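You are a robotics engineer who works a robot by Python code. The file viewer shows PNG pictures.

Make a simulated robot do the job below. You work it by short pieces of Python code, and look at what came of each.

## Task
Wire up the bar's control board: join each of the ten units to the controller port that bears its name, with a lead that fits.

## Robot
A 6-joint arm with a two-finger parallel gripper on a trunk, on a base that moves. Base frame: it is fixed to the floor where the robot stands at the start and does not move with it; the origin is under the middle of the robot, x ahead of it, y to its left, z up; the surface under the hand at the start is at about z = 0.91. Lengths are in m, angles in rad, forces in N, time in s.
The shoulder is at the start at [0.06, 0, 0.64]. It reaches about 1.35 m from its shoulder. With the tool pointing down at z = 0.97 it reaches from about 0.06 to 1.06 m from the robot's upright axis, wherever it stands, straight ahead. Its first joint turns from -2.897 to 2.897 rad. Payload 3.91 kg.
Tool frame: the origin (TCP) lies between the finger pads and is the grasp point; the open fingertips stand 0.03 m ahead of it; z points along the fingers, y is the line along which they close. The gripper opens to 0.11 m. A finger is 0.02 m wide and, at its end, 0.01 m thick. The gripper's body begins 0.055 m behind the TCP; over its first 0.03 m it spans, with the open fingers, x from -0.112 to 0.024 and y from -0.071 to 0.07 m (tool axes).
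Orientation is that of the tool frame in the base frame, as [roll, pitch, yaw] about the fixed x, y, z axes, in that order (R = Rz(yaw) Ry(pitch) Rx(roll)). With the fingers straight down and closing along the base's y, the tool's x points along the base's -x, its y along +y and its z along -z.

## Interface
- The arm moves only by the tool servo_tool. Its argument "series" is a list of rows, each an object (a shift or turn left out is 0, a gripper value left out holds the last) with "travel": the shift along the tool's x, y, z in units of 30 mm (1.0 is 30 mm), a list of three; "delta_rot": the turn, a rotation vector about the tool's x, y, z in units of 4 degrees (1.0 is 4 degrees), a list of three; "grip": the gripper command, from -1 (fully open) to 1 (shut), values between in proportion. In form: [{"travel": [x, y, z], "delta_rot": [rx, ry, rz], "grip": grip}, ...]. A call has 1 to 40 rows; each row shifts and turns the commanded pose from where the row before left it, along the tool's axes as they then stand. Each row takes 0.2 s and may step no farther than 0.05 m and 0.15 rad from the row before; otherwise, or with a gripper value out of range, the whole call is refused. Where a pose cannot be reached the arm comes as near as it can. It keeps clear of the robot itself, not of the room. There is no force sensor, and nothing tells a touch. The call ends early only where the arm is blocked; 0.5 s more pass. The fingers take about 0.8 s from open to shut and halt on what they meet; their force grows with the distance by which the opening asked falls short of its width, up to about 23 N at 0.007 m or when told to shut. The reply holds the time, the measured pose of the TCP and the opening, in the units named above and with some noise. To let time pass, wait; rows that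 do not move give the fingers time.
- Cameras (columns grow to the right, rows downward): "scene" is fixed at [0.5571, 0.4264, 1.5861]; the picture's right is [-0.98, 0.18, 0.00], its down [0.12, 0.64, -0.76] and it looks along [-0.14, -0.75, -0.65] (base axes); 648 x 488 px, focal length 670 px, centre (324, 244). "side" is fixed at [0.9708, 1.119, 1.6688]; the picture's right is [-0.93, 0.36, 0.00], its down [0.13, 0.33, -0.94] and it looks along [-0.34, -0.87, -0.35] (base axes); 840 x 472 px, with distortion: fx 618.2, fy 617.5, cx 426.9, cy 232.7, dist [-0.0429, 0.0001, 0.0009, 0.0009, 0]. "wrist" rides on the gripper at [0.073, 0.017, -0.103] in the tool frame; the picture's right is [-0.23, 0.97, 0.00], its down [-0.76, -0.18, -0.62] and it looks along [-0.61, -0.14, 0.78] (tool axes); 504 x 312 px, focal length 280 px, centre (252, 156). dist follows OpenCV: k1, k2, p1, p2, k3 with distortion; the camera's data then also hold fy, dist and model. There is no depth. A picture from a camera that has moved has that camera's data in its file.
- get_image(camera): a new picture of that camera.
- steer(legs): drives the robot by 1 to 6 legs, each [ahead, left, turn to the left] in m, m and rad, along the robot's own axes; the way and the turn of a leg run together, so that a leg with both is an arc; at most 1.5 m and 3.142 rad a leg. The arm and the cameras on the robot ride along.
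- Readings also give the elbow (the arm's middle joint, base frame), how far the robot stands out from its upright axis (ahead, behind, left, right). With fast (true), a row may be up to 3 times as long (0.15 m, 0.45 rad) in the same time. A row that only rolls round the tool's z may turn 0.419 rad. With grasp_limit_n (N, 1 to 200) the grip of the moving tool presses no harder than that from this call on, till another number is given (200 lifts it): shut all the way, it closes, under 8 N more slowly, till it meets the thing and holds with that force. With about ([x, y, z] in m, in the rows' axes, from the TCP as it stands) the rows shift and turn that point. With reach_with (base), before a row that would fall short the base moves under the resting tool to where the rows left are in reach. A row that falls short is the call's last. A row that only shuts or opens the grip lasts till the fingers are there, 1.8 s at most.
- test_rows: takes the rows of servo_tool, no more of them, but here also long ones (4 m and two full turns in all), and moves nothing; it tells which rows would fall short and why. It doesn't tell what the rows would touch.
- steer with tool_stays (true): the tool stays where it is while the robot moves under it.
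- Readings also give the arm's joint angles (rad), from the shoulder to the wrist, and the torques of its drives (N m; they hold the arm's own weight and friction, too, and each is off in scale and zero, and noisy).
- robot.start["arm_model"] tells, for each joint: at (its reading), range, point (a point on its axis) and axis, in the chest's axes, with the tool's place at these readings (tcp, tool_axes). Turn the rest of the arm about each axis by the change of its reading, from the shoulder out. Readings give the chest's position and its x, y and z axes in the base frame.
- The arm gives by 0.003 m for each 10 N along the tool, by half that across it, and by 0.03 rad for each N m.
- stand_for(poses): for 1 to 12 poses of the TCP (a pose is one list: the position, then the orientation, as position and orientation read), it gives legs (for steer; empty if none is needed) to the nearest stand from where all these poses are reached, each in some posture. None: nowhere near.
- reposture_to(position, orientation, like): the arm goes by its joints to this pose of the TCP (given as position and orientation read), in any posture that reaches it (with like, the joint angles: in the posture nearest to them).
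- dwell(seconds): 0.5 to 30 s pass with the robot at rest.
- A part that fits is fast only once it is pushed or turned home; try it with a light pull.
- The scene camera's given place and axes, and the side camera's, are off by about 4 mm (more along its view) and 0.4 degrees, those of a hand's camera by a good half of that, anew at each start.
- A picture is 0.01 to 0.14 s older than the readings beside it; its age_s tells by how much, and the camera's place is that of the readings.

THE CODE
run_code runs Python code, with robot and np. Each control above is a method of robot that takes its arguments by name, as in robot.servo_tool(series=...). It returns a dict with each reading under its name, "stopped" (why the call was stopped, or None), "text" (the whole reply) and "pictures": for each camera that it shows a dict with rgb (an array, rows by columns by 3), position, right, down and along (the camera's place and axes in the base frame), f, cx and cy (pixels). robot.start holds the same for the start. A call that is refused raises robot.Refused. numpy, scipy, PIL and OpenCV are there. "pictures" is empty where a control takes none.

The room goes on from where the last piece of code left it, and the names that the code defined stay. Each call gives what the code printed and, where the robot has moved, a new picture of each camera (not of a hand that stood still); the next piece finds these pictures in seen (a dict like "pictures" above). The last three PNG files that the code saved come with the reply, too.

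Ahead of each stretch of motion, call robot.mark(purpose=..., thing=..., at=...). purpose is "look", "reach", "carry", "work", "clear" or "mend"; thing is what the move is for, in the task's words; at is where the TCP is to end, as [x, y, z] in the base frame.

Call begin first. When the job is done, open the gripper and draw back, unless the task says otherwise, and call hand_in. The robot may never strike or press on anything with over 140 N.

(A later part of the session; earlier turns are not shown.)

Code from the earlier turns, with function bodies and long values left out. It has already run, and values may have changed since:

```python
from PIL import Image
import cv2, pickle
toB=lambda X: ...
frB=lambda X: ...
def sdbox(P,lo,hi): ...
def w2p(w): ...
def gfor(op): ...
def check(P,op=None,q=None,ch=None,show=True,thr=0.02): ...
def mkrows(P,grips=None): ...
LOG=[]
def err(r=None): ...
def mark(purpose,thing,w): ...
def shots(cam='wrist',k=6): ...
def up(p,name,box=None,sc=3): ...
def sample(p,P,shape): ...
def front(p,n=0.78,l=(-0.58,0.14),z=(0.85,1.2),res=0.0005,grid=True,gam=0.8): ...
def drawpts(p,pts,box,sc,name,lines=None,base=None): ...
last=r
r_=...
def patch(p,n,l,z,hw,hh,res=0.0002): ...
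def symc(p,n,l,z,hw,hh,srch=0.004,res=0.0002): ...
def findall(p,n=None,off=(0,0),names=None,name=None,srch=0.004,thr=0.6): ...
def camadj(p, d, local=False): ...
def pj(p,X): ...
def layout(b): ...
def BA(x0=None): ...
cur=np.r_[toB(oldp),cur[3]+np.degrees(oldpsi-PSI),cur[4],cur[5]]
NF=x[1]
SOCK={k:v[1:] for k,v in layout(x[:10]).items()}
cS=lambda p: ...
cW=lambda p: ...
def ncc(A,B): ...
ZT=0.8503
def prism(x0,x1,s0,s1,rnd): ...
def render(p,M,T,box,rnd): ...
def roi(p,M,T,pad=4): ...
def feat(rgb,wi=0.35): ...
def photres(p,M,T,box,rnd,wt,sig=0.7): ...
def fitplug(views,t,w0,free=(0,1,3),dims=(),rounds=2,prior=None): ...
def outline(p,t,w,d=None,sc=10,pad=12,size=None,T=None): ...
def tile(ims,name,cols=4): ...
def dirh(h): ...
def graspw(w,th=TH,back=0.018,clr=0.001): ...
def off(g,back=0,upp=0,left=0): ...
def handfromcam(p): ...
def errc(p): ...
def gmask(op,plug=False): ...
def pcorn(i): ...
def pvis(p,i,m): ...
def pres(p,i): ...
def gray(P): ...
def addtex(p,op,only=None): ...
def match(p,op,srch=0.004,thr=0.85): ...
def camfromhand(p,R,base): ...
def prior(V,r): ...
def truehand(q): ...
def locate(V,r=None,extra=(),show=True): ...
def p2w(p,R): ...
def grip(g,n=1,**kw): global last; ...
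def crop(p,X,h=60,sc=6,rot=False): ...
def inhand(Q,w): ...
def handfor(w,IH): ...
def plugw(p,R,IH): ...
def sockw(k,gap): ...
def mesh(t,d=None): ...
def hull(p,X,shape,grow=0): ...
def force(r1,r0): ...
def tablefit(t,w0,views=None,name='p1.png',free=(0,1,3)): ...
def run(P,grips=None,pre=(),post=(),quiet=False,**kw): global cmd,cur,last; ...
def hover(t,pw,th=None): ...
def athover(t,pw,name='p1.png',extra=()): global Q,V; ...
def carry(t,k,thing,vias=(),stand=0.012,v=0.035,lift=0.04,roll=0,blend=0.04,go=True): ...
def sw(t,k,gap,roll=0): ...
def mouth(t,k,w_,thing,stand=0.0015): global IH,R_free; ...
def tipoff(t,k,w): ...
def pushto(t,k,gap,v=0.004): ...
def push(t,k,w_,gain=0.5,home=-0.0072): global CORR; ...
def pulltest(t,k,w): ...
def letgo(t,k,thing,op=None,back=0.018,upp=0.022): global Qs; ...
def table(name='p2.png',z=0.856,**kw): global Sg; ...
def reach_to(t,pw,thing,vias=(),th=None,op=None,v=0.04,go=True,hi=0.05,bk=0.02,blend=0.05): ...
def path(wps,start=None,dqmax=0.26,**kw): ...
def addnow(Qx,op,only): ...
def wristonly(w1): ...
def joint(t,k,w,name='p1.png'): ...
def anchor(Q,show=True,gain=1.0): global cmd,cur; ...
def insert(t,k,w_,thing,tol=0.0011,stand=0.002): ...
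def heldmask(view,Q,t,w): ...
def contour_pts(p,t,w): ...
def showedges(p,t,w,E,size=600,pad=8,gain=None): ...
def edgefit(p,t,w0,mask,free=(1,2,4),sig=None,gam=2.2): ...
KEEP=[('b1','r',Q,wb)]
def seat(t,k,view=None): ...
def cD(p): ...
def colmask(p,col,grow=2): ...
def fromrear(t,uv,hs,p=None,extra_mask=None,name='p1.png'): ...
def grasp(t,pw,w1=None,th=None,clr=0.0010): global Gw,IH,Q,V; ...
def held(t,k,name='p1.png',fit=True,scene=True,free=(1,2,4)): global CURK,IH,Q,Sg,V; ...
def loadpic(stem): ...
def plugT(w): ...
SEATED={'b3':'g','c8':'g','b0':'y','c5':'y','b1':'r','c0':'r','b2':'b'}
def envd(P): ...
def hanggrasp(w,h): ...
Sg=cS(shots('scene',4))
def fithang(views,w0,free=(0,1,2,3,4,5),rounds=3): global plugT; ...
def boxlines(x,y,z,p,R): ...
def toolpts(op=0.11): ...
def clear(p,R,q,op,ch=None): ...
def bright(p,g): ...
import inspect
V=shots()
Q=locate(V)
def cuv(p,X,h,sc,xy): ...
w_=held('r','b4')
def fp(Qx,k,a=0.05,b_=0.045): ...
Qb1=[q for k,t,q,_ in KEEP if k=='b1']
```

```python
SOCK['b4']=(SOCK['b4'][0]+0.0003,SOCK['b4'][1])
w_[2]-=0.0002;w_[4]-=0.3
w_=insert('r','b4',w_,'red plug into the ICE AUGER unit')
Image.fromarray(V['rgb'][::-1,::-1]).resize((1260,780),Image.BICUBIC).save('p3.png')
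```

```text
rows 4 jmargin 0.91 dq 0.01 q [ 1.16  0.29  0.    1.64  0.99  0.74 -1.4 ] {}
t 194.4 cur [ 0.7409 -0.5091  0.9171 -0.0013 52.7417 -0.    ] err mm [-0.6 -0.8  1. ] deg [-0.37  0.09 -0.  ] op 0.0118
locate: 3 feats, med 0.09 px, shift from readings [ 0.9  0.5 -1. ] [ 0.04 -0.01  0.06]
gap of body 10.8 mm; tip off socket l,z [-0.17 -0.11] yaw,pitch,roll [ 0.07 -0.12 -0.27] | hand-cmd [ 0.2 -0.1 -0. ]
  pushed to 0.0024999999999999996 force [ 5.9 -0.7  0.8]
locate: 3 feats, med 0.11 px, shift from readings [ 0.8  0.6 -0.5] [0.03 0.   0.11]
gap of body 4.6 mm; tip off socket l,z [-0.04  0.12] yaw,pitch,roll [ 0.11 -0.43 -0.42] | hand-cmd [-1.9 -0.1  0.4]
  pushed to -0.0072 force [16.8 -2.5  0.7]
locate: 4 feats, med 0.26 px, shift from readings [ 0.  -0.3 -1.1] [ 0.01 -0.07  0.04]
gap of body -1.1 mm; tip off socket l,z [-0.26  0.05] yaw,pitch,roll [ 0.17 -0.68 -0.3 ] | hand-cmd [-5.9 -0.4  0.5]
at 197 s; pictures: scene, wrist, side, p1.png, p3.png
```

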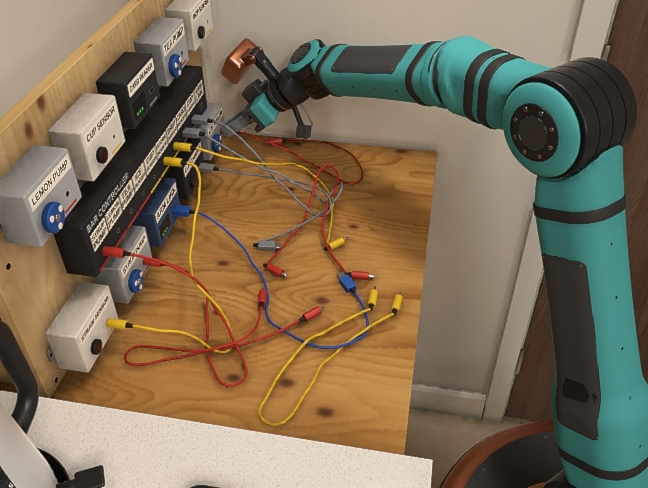

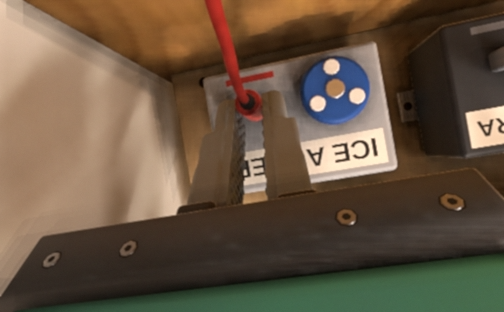

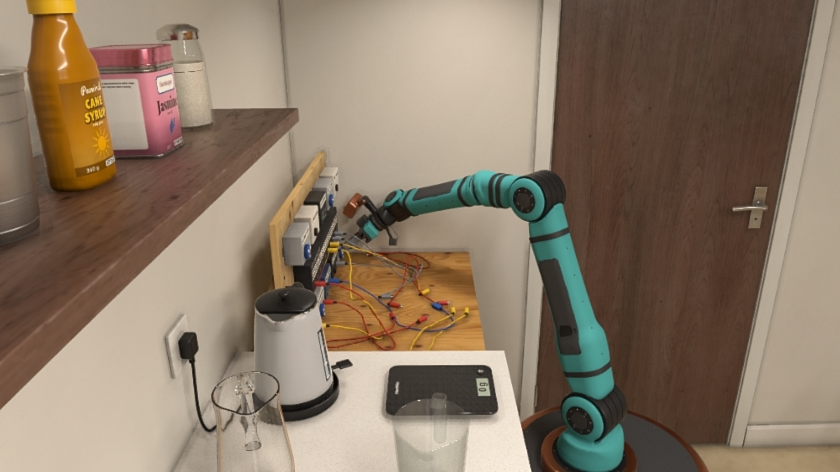

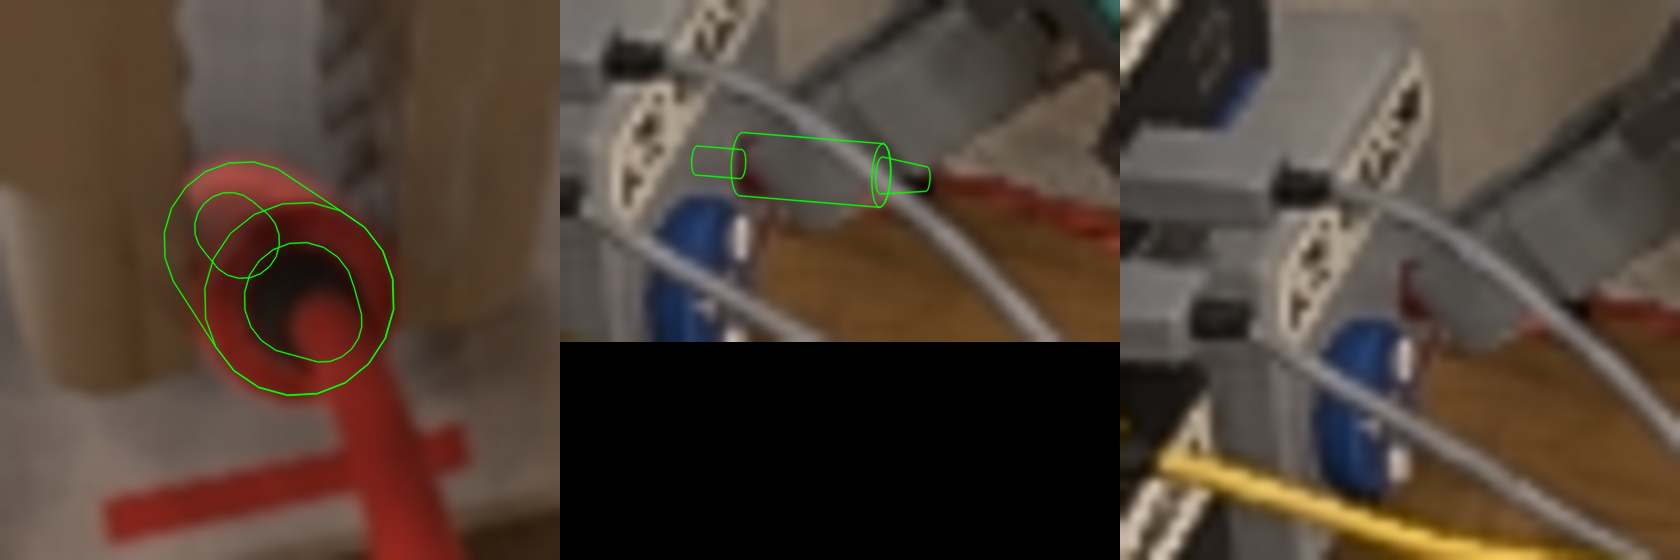

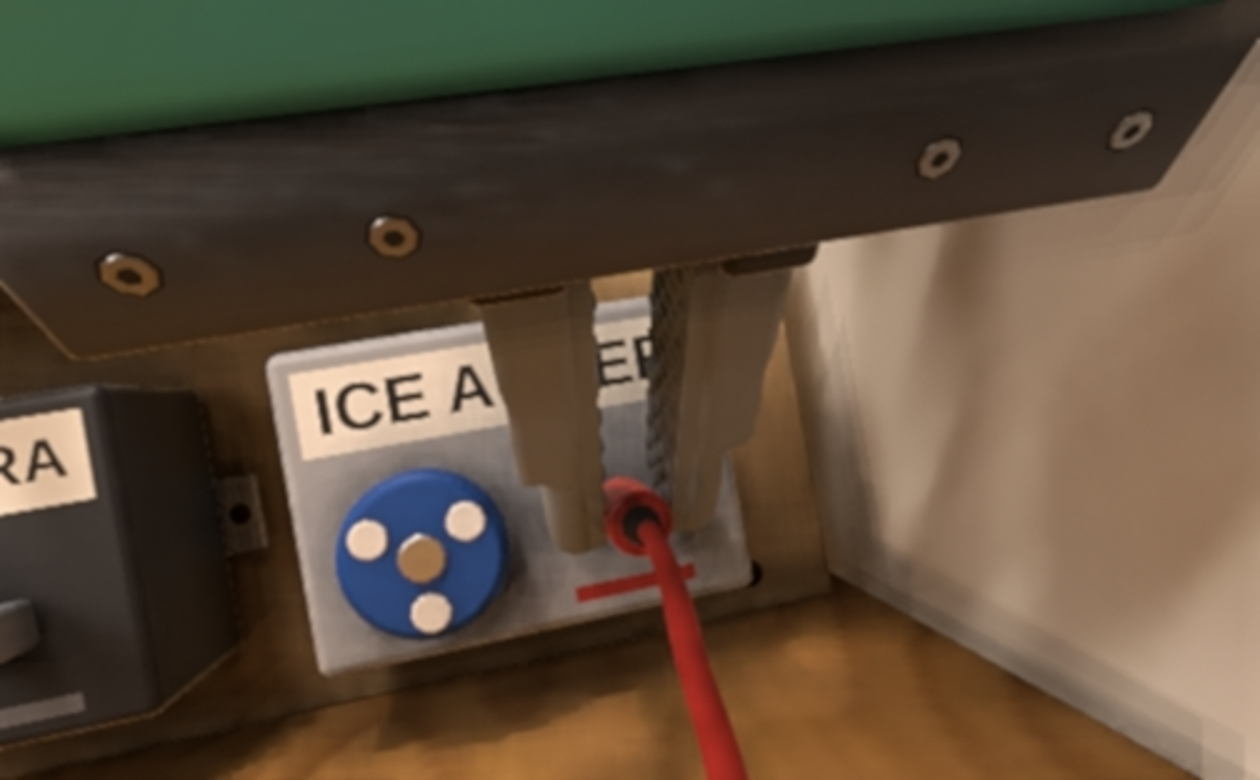

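```python
if pulltest('r','b4',w_):
    letgo('r','b4','red plug in the ICE AUGER unit',op=0.020,back=0.022,upp=0.024);SEATED['b4']='r';CURK=None
table()
Dg=cD(shots('side',4))
tile([crop(Sg,frB([0.58,-0.48,0.88]),70,6),crop(Dg,frB([0.58,-0.48,0.88]),56,7)],'p3.png',2)
```

```text
pull: force [-3.5  1.6 -1.1]
locate: 4 feats, med 0.24 px, shift from readings [ 0.  -0.8 -0.9] [ 0.02 -0.08  0.08]
gap of body -1.0 mm; tip off socket l,z [-0.26  0.13] yaw,pitch,roll [-0.04  0.04 -0.47] | hand-cmd [ 1.4 -0.1  0.1]
  came out by 0.07 mm
locate: 4 feats, med 0.13 px, shift from readings [-0.5 -0.3  0. ] [-0.01  0.04  0.06]
seated plug off [ 0.   -0.32  0.35 -0.44  0.51  0.  ] cost 1.56
at 200 s; pictures: scene, wrist, side, p1.png, p2.png, p3.png
```

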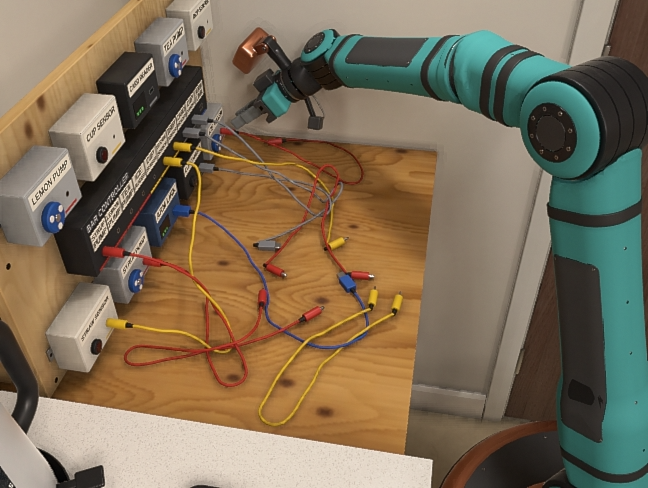

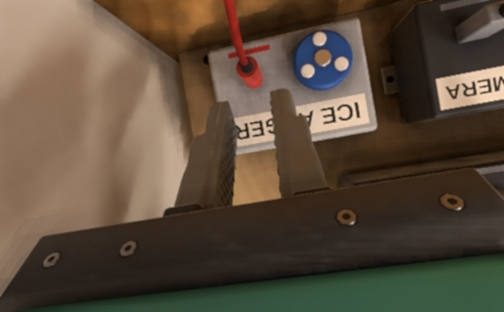

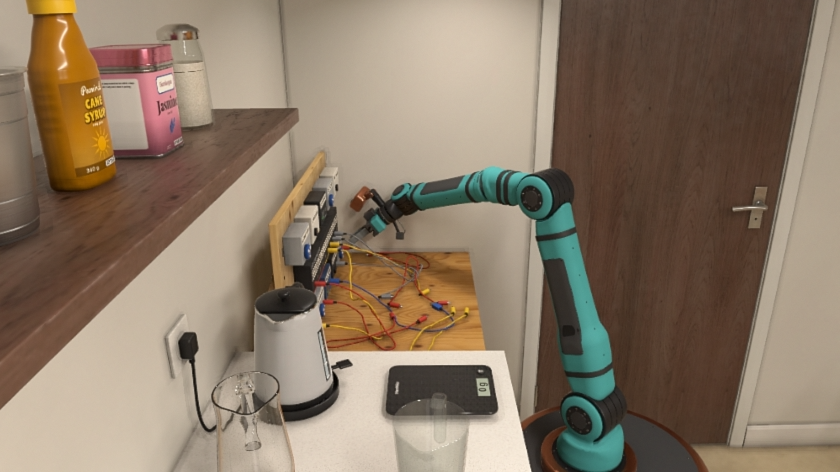

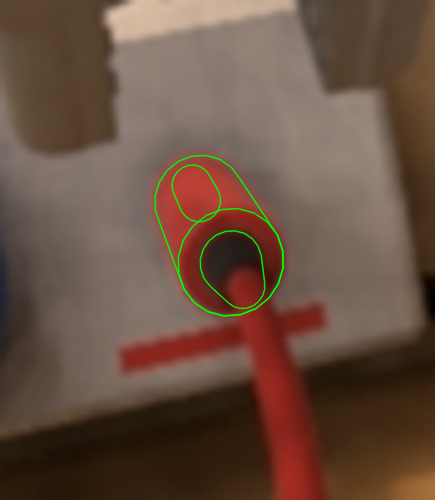

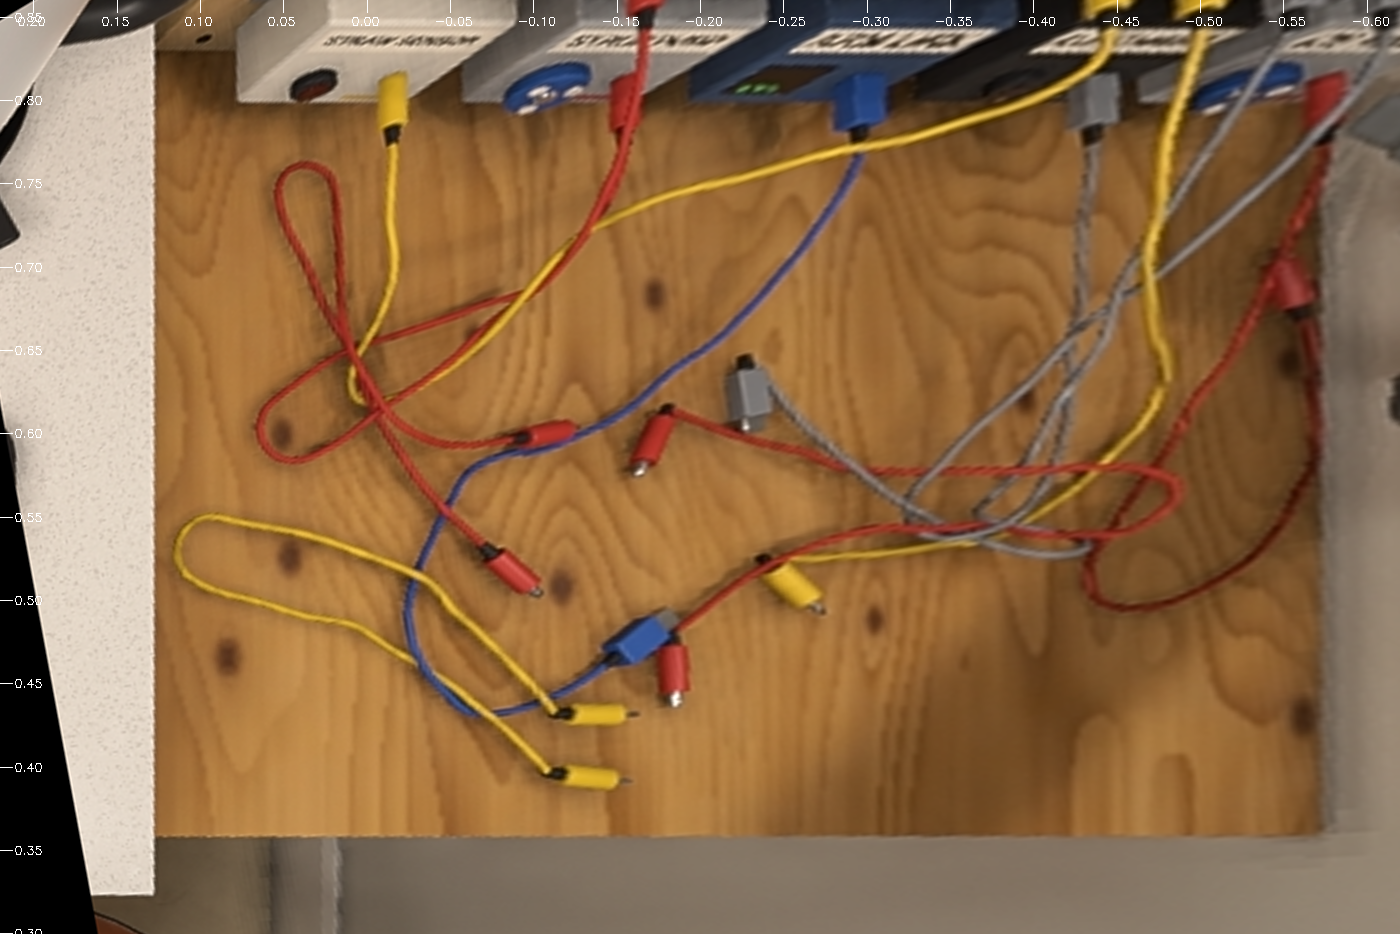

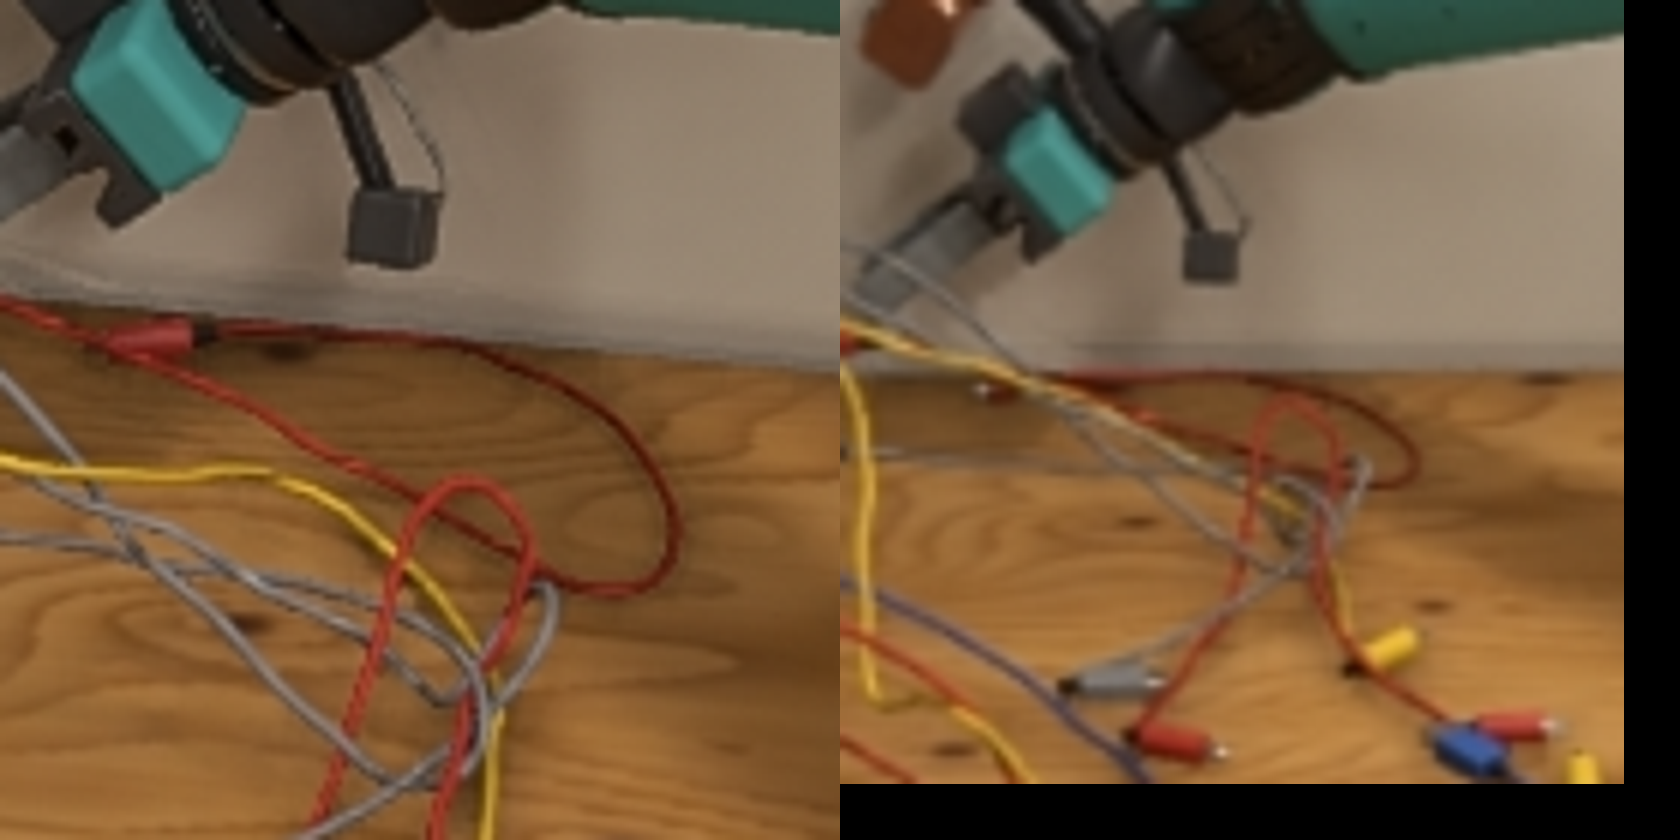

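```python
PG=np.array([0.527,-0.476,ZT+0.0308,0,0,0])
P=path([[0.66,-0.50,0.97,0,45,0],[0.545,-0.48,0.965,0,8,0],off(PG,0,0.04),PG],v=0.035,blend=0.04);res=check(P,thr=0.02)
assert res[0]>0.05 and min([v[0] for k,v in res[2].items() if k!=('fing','table')]+[1])>0.008
mark('reach','red lead of the ICE AUGER',PG);run(P);R0=last
mark('work','red lead of the ICE AUGER',[0.385,-0.40,PG[2]])
P=path([[0.455,-0.445,PG[2],-15,0,0]],v=0.018);check(P);run(P)
print(force(last,R0));table()
V=shots();Image.fromarray(crop(Sg,frB([0.55,-0.48,0.88]),80,7)).save('p1.png')
```

```text
rows 12 jmargin 0.70 dq 0.15 q [ 1.18  0.18  0.    1.71 -0.    1.25 -0.81] {('fing', 'table'): (0.0008, 11), ('body', 'wall'): (0.0193, 0), ('brown', 'wall'): (0.016, 0)}
t 202.7 cur [ 0.527  -0.476   0.8811  0.      0.      0.    ] err mm [-1.6  1.6  0.8] deg [-0.26  0.   -0.21] op 0.0204
rows 7 jmargin 0.71 dq 0.05 q [ 1.23  0.06  0.    1.85 -0.    1.22 -0.6 ] {('fing', 'table'): (0.0008, 6)}
t 204.6 cur [  0.455   -0.445    0.8811 -15.       0.       0.    ] err mm [-1.  -0.  -0.6] deg [-0.39  0.22 -0.27] op 0.0204
[ 1.6 -3.3 -6.7]
at 205 s; pictures: scene, wrist, side, p2.png, p1.png
```

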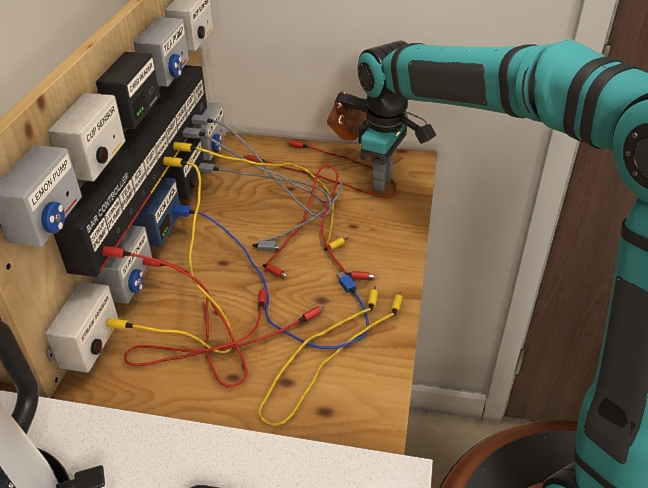

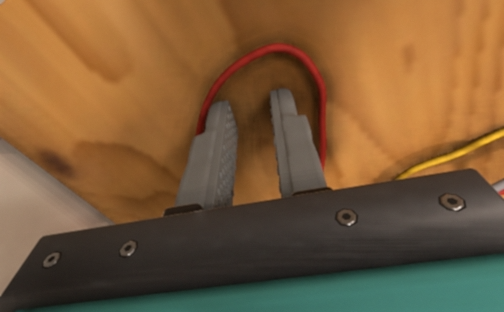

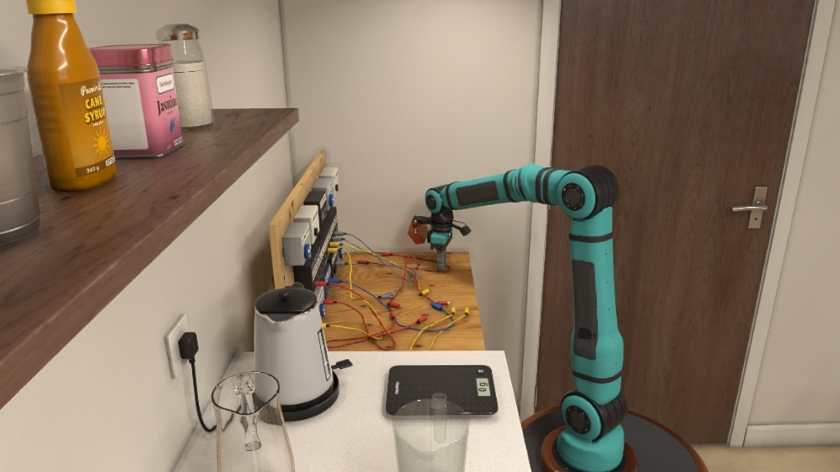

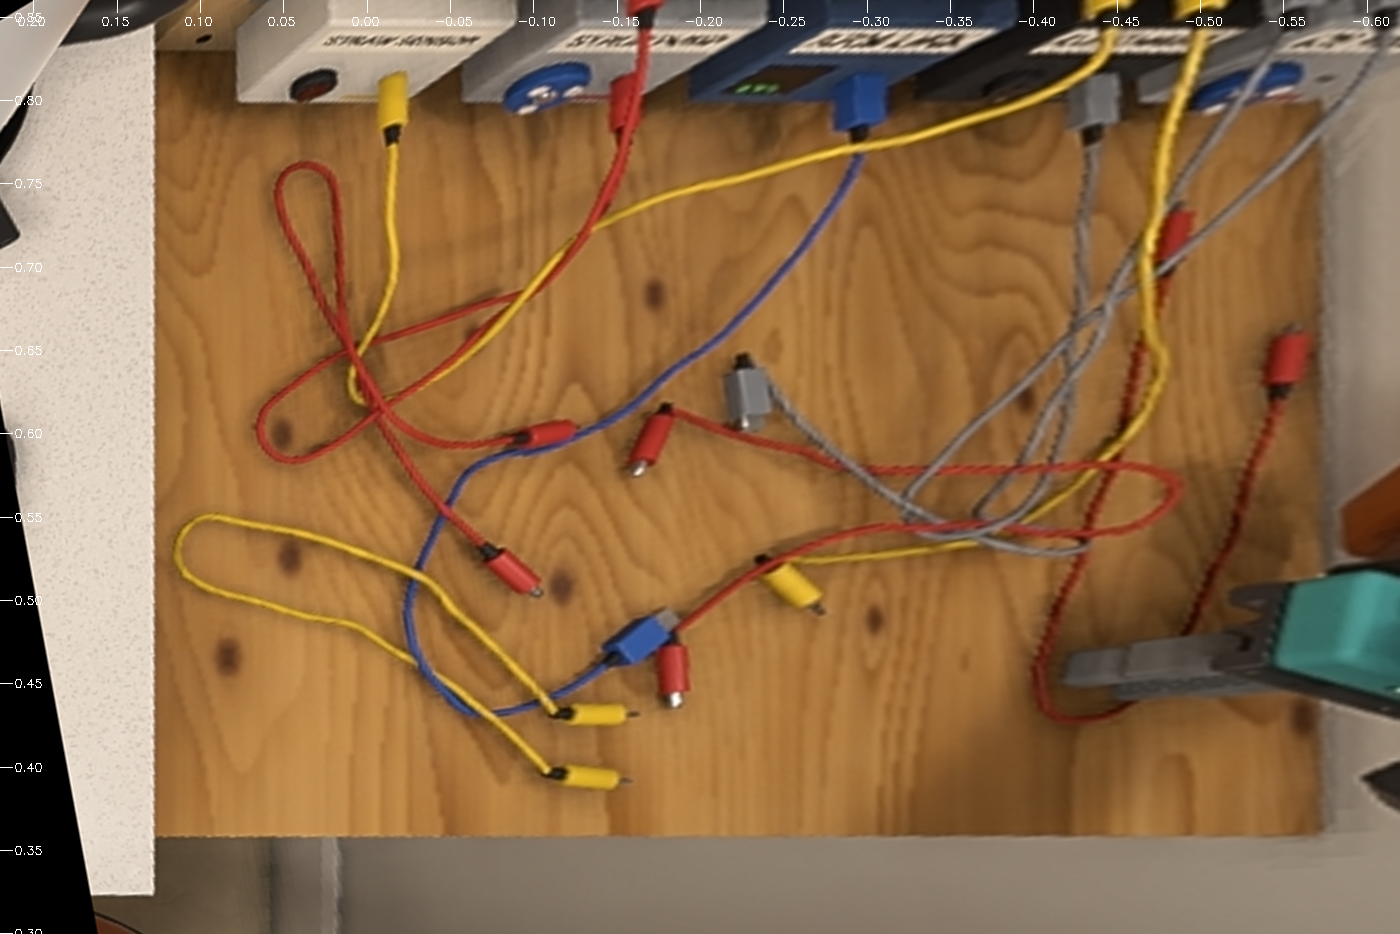

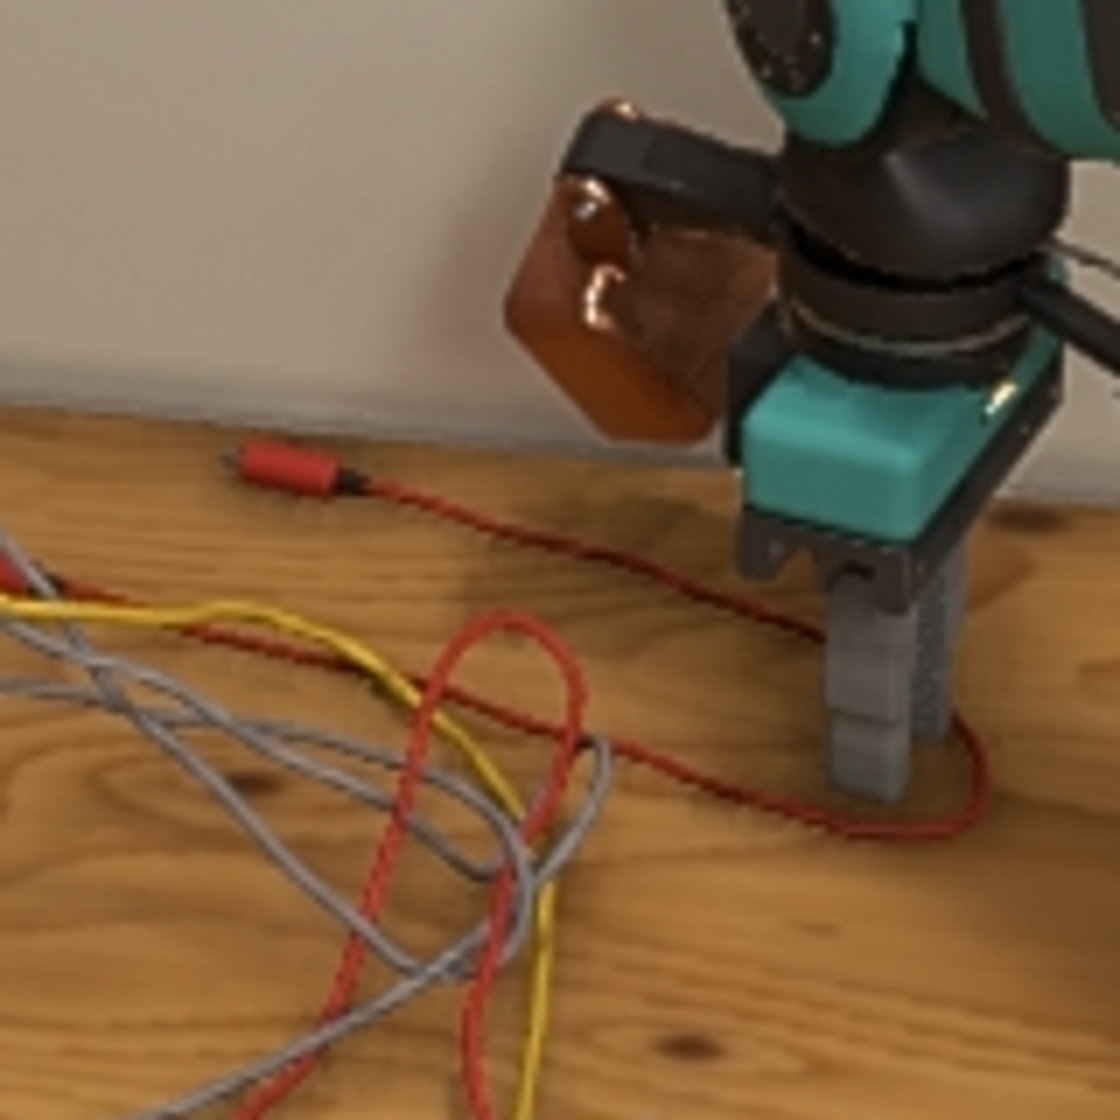

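```python
SEATED.pop('b4')
mark('mend','red lead of the ICE AUGER',[0.298,-0.393,0.872])
P=path([[0.335,-0.405,PG[2]+0.0004,-20,0,0],[0.298,-0.393,0.872,-20,0,0]],v=0.02,blend=0.004);check(P);print(P[:,[0,2]].round(4).tolist());run(P)
table(n=(0.2,0.86))
Image.fromarray(crop(Sg,frB([0.5,-0.48,0.88]),80,7)).save('p1.png')
```

```text
rows 11 jmargin 0.47 dq 0.03 q [ 1.4  -0.16  0.    2.1  -0.    1.2  -0.69] {('fing', 'table'): (0.0008, 0)}
[[0.4487, 0.8811], [0.436, 0.8812], [0.4179, 0.8812], [0.3998, 0.8813], [0.3817, 0.8813], [0.3636, 0.8814], [0.3455, 0.8815], [0.3276, 0.8796], [0.3128, 0.8758], [0.3029, 0.8733], [0.298, 0.872]]
t 207.3 cur [  0.298  -0.393   0.872 -20.      0.      0.   ] err mm [-1.5  1.4  0.7] deg [-0.42 -0.39  0.03] op 0.0204
at 207 s; pictures: scene, wrist, side, p2.png, p1.png
```

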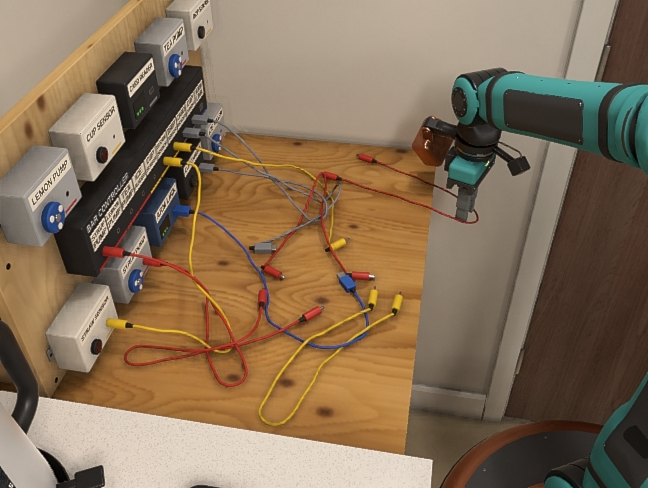

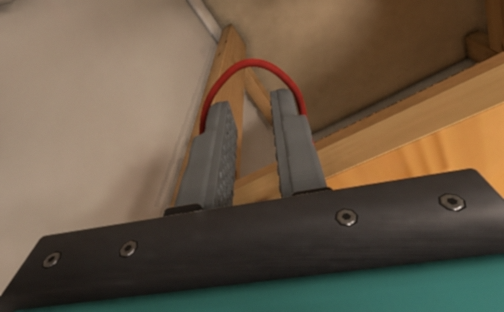

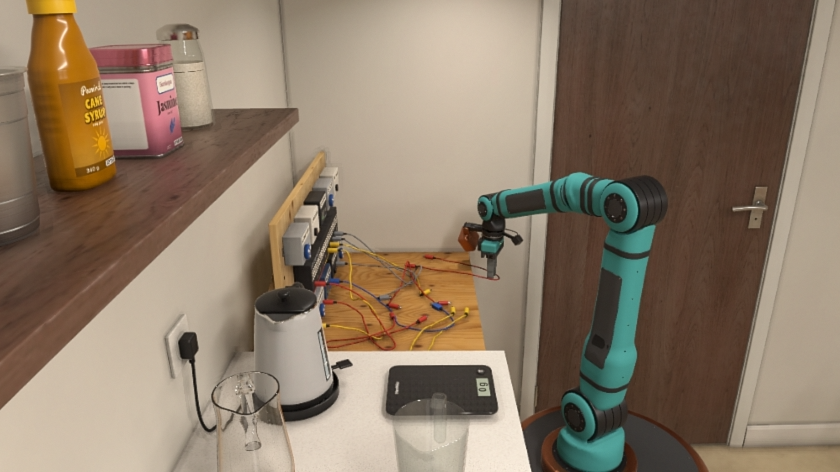

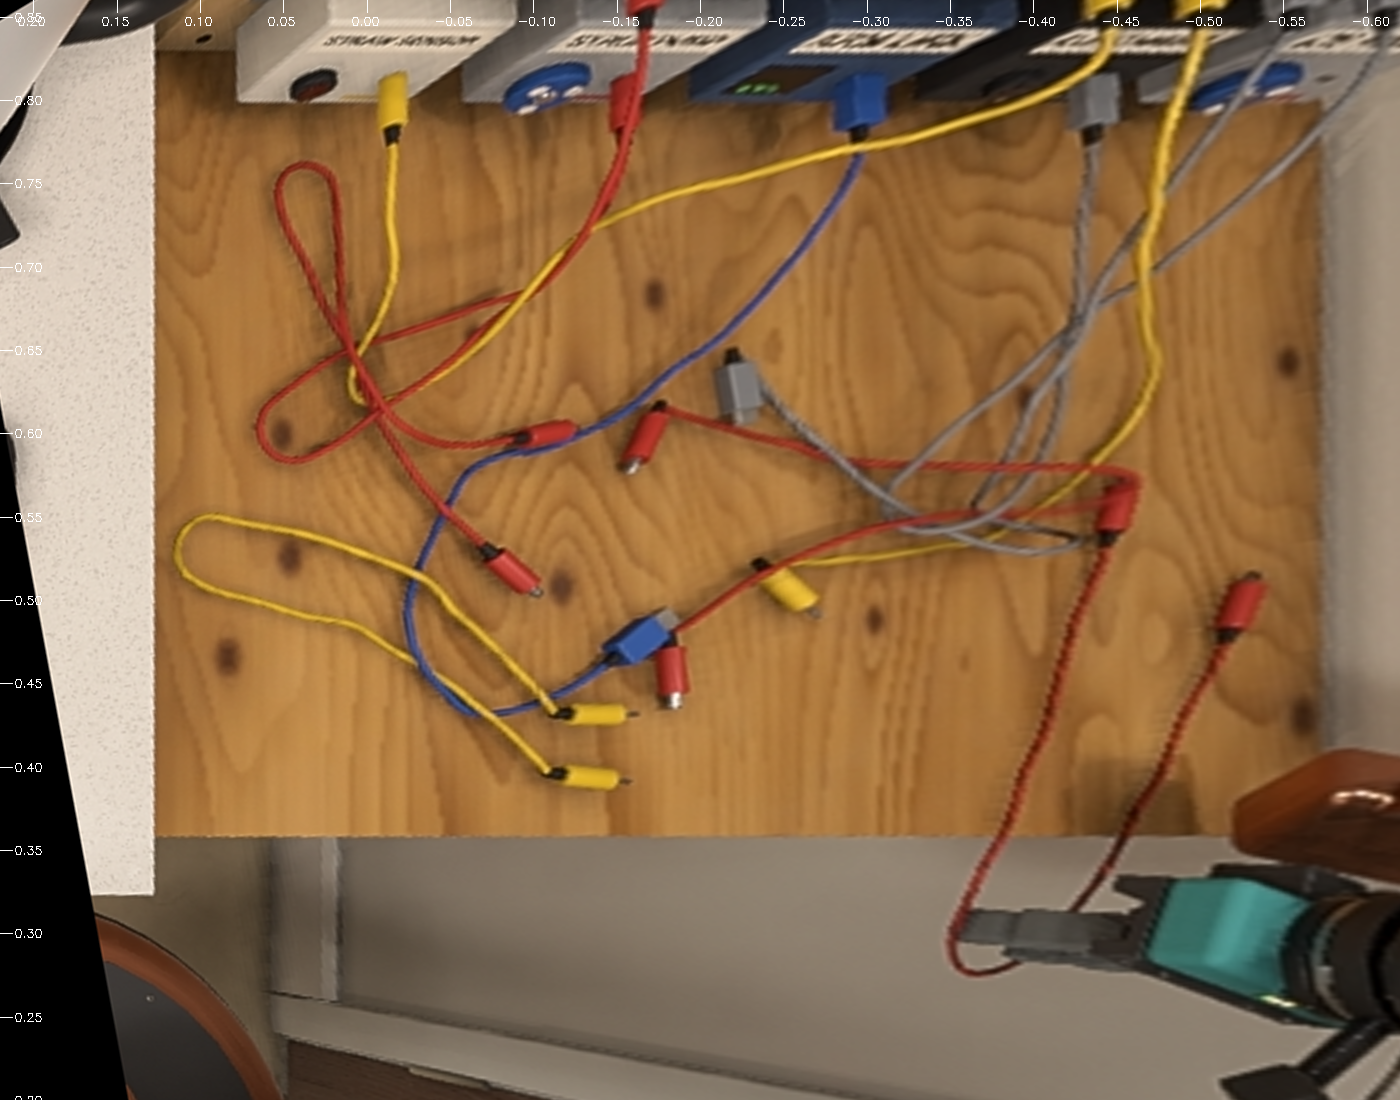

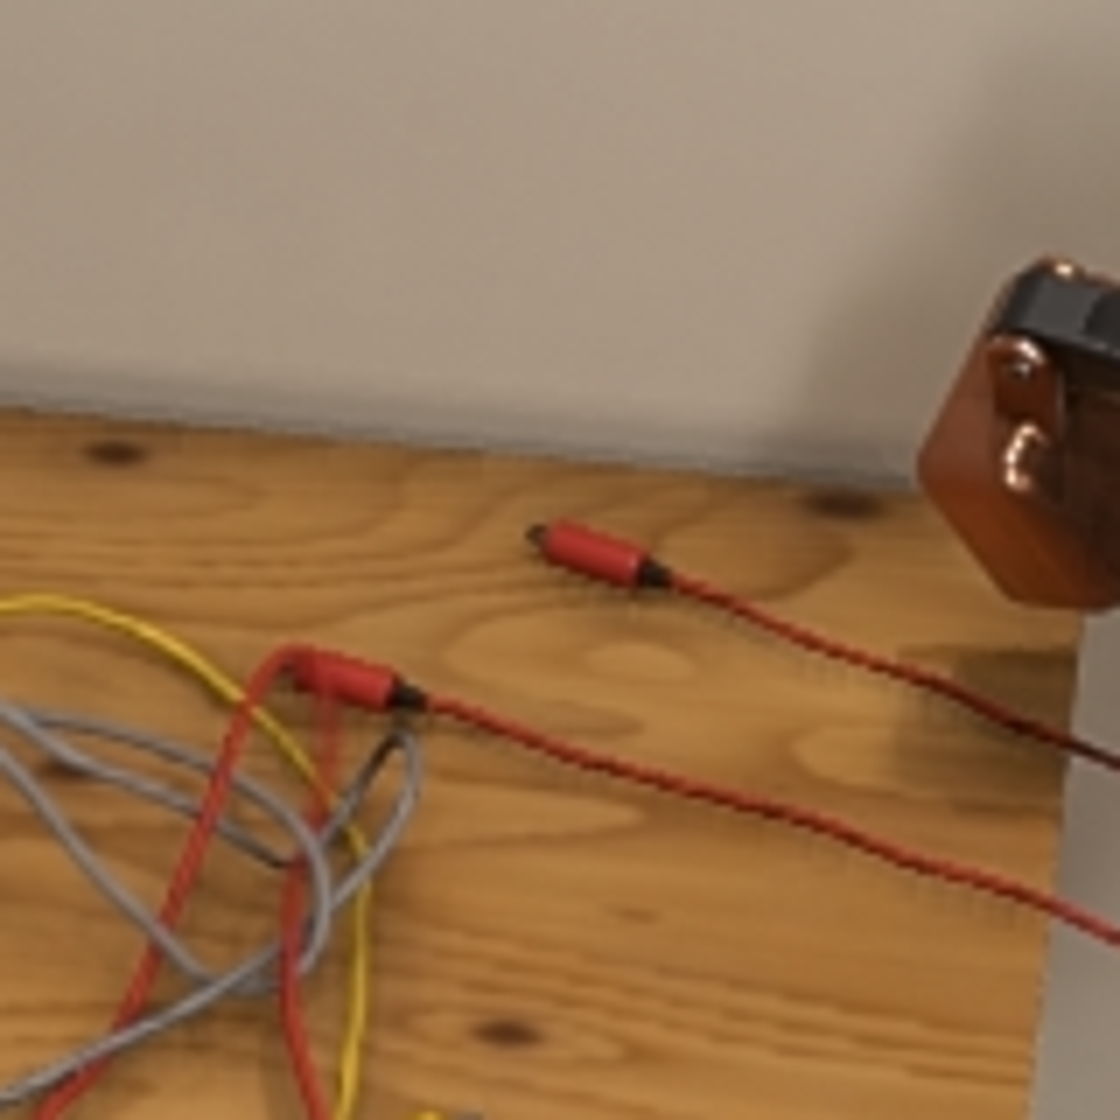

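```python
mark('mend','red lead of the ICE AUGER',[0.30,-0.312,0.872])
P=path([[0.30,-0.312,0.872,-36,0,0]],v=0.02);check(P);run(P)
table(n=(0.2,0.86))
Image.fromarray(crop(Sg,frB([0.5,-0.45,0.88]),80,7)).save('p1.png')
```

```text
rows 7 jmargin 0.36 dq 0.08 q [ 1.3  -0.28  0.    2.2  -0.    1.22 -0.3 ] {}
t 209.5 cur [  0.3    -0.312   0.872 -36.      0.      0.   ] err mm [ 1.2  1.2 -0.6] deg [-0.32 -0.19 -0.07] op 0.0204
at 210 s; pictures: scene, wrist, side, p2.png, p1.png
```

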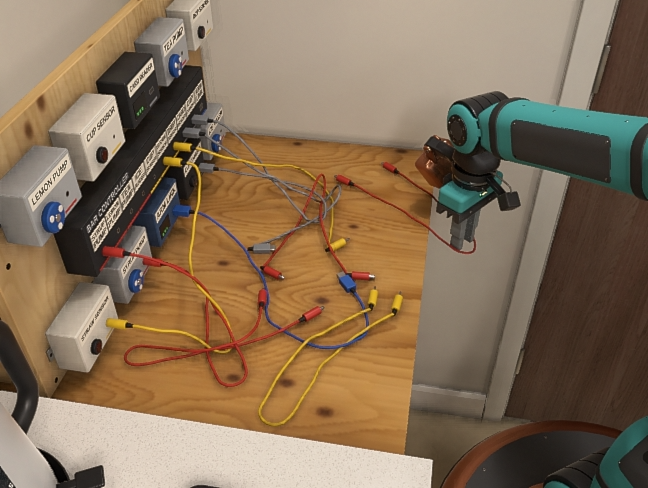

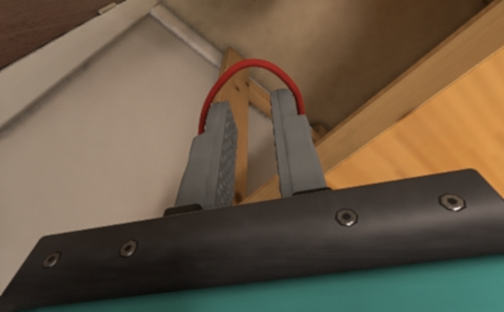

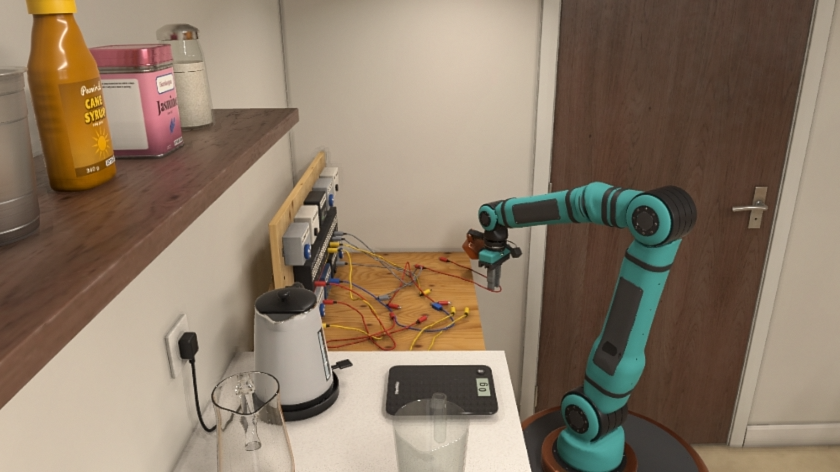

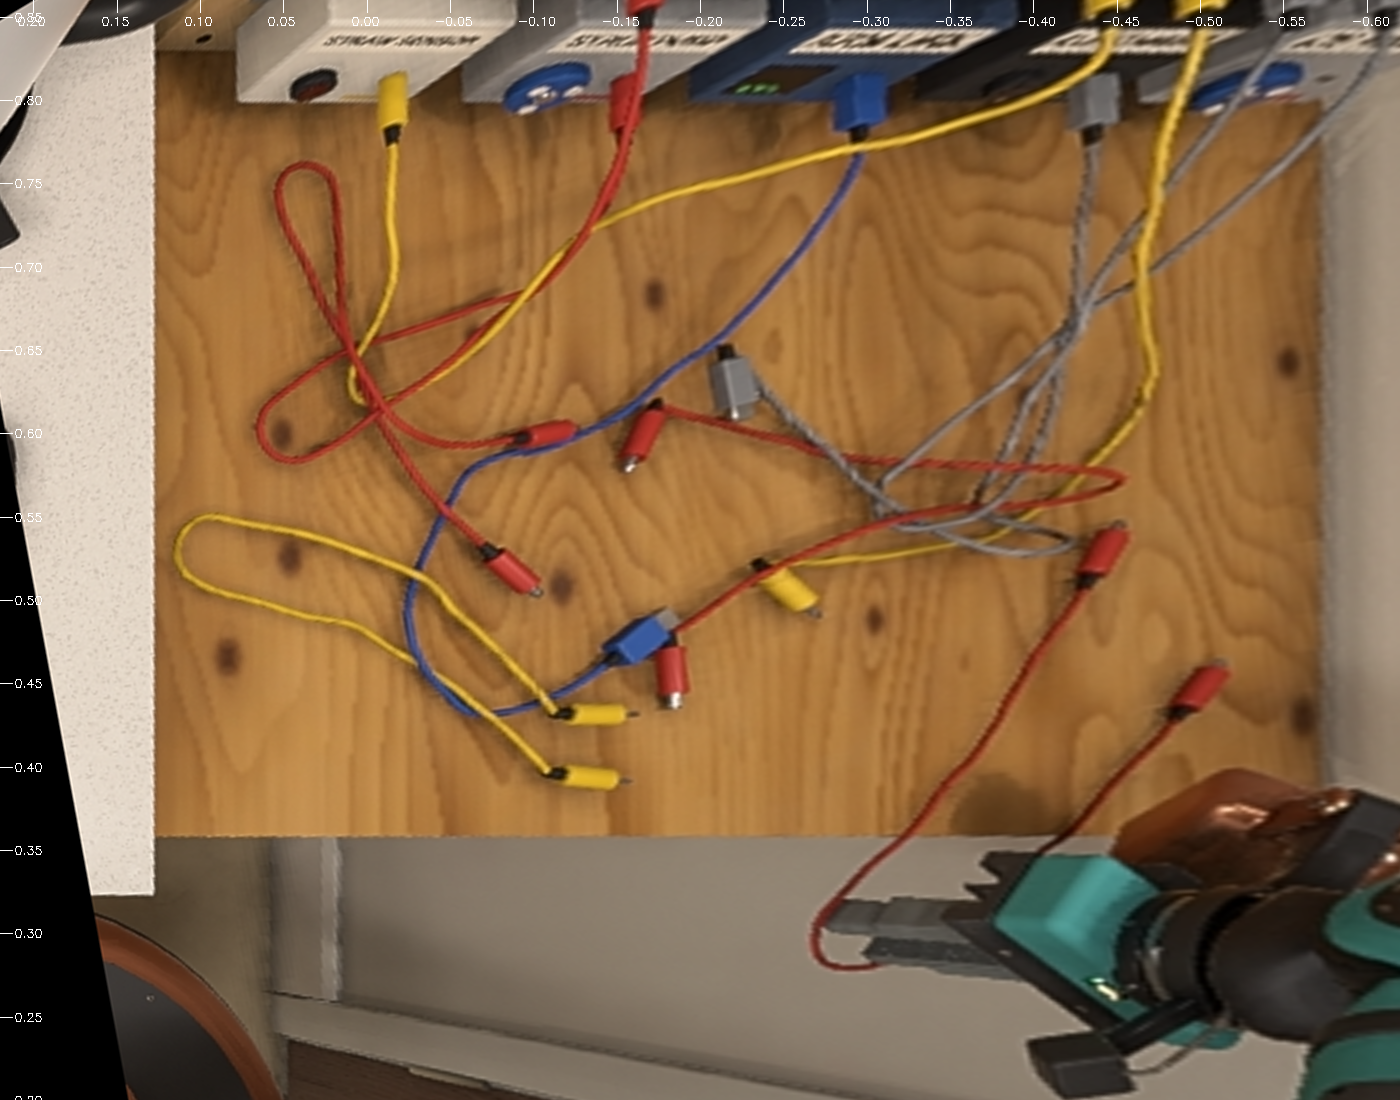

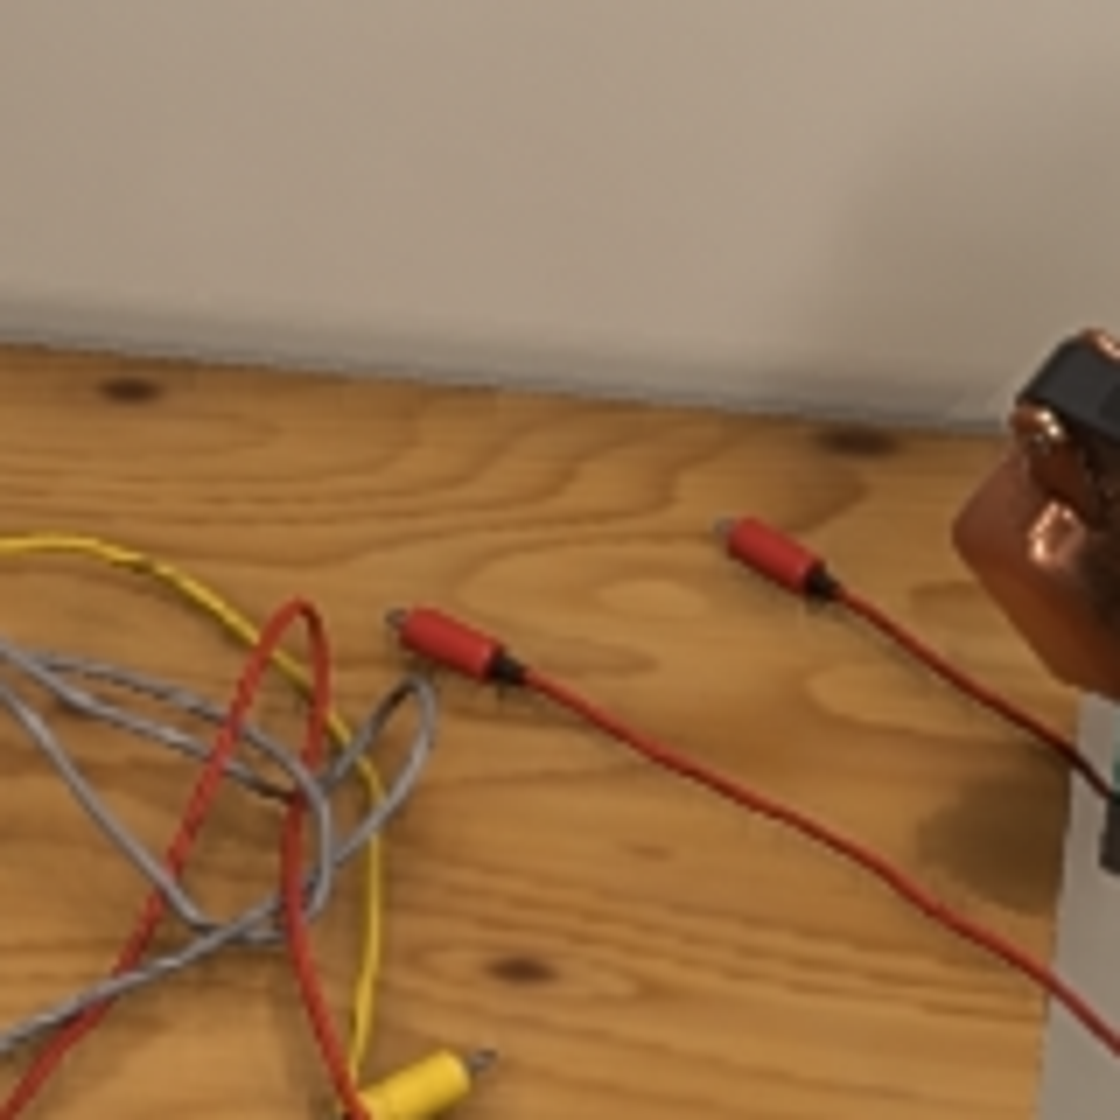

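```python
mark('clear','red lead of the ICE AUGER',[0.34,-0.38,0.945])
P=path([off(cur,-0.009,0.001),off(cur,-0.012,0.03),[0.34,-0.38,0.945,-40,20,0]],v=0.03,blend=[0.005,0.02]);check(P);run(P)
table(n=(0.2,0.86));Dg=cD(shots('side',4))
Image.fromarray(crop(Sg,frB([0.45,-0.45,0.88]),80,7)).save('p1.png')
```

```text
rows 7 jmargin 0.38 dq 0.08 q [ 1.36 -0.28  0.    2.09  0.12  1.   -0.34] {}
t 211.5 cur [  0.34   -0.38    0.945 -40.     20.      0.   ] err mm [ 0.6  2.8 -0.3] deg [-0.38  0.02 -0.31] op 0.0204
at 211 s; pictures: scene, wrist, side, p2.png, p1.png
```

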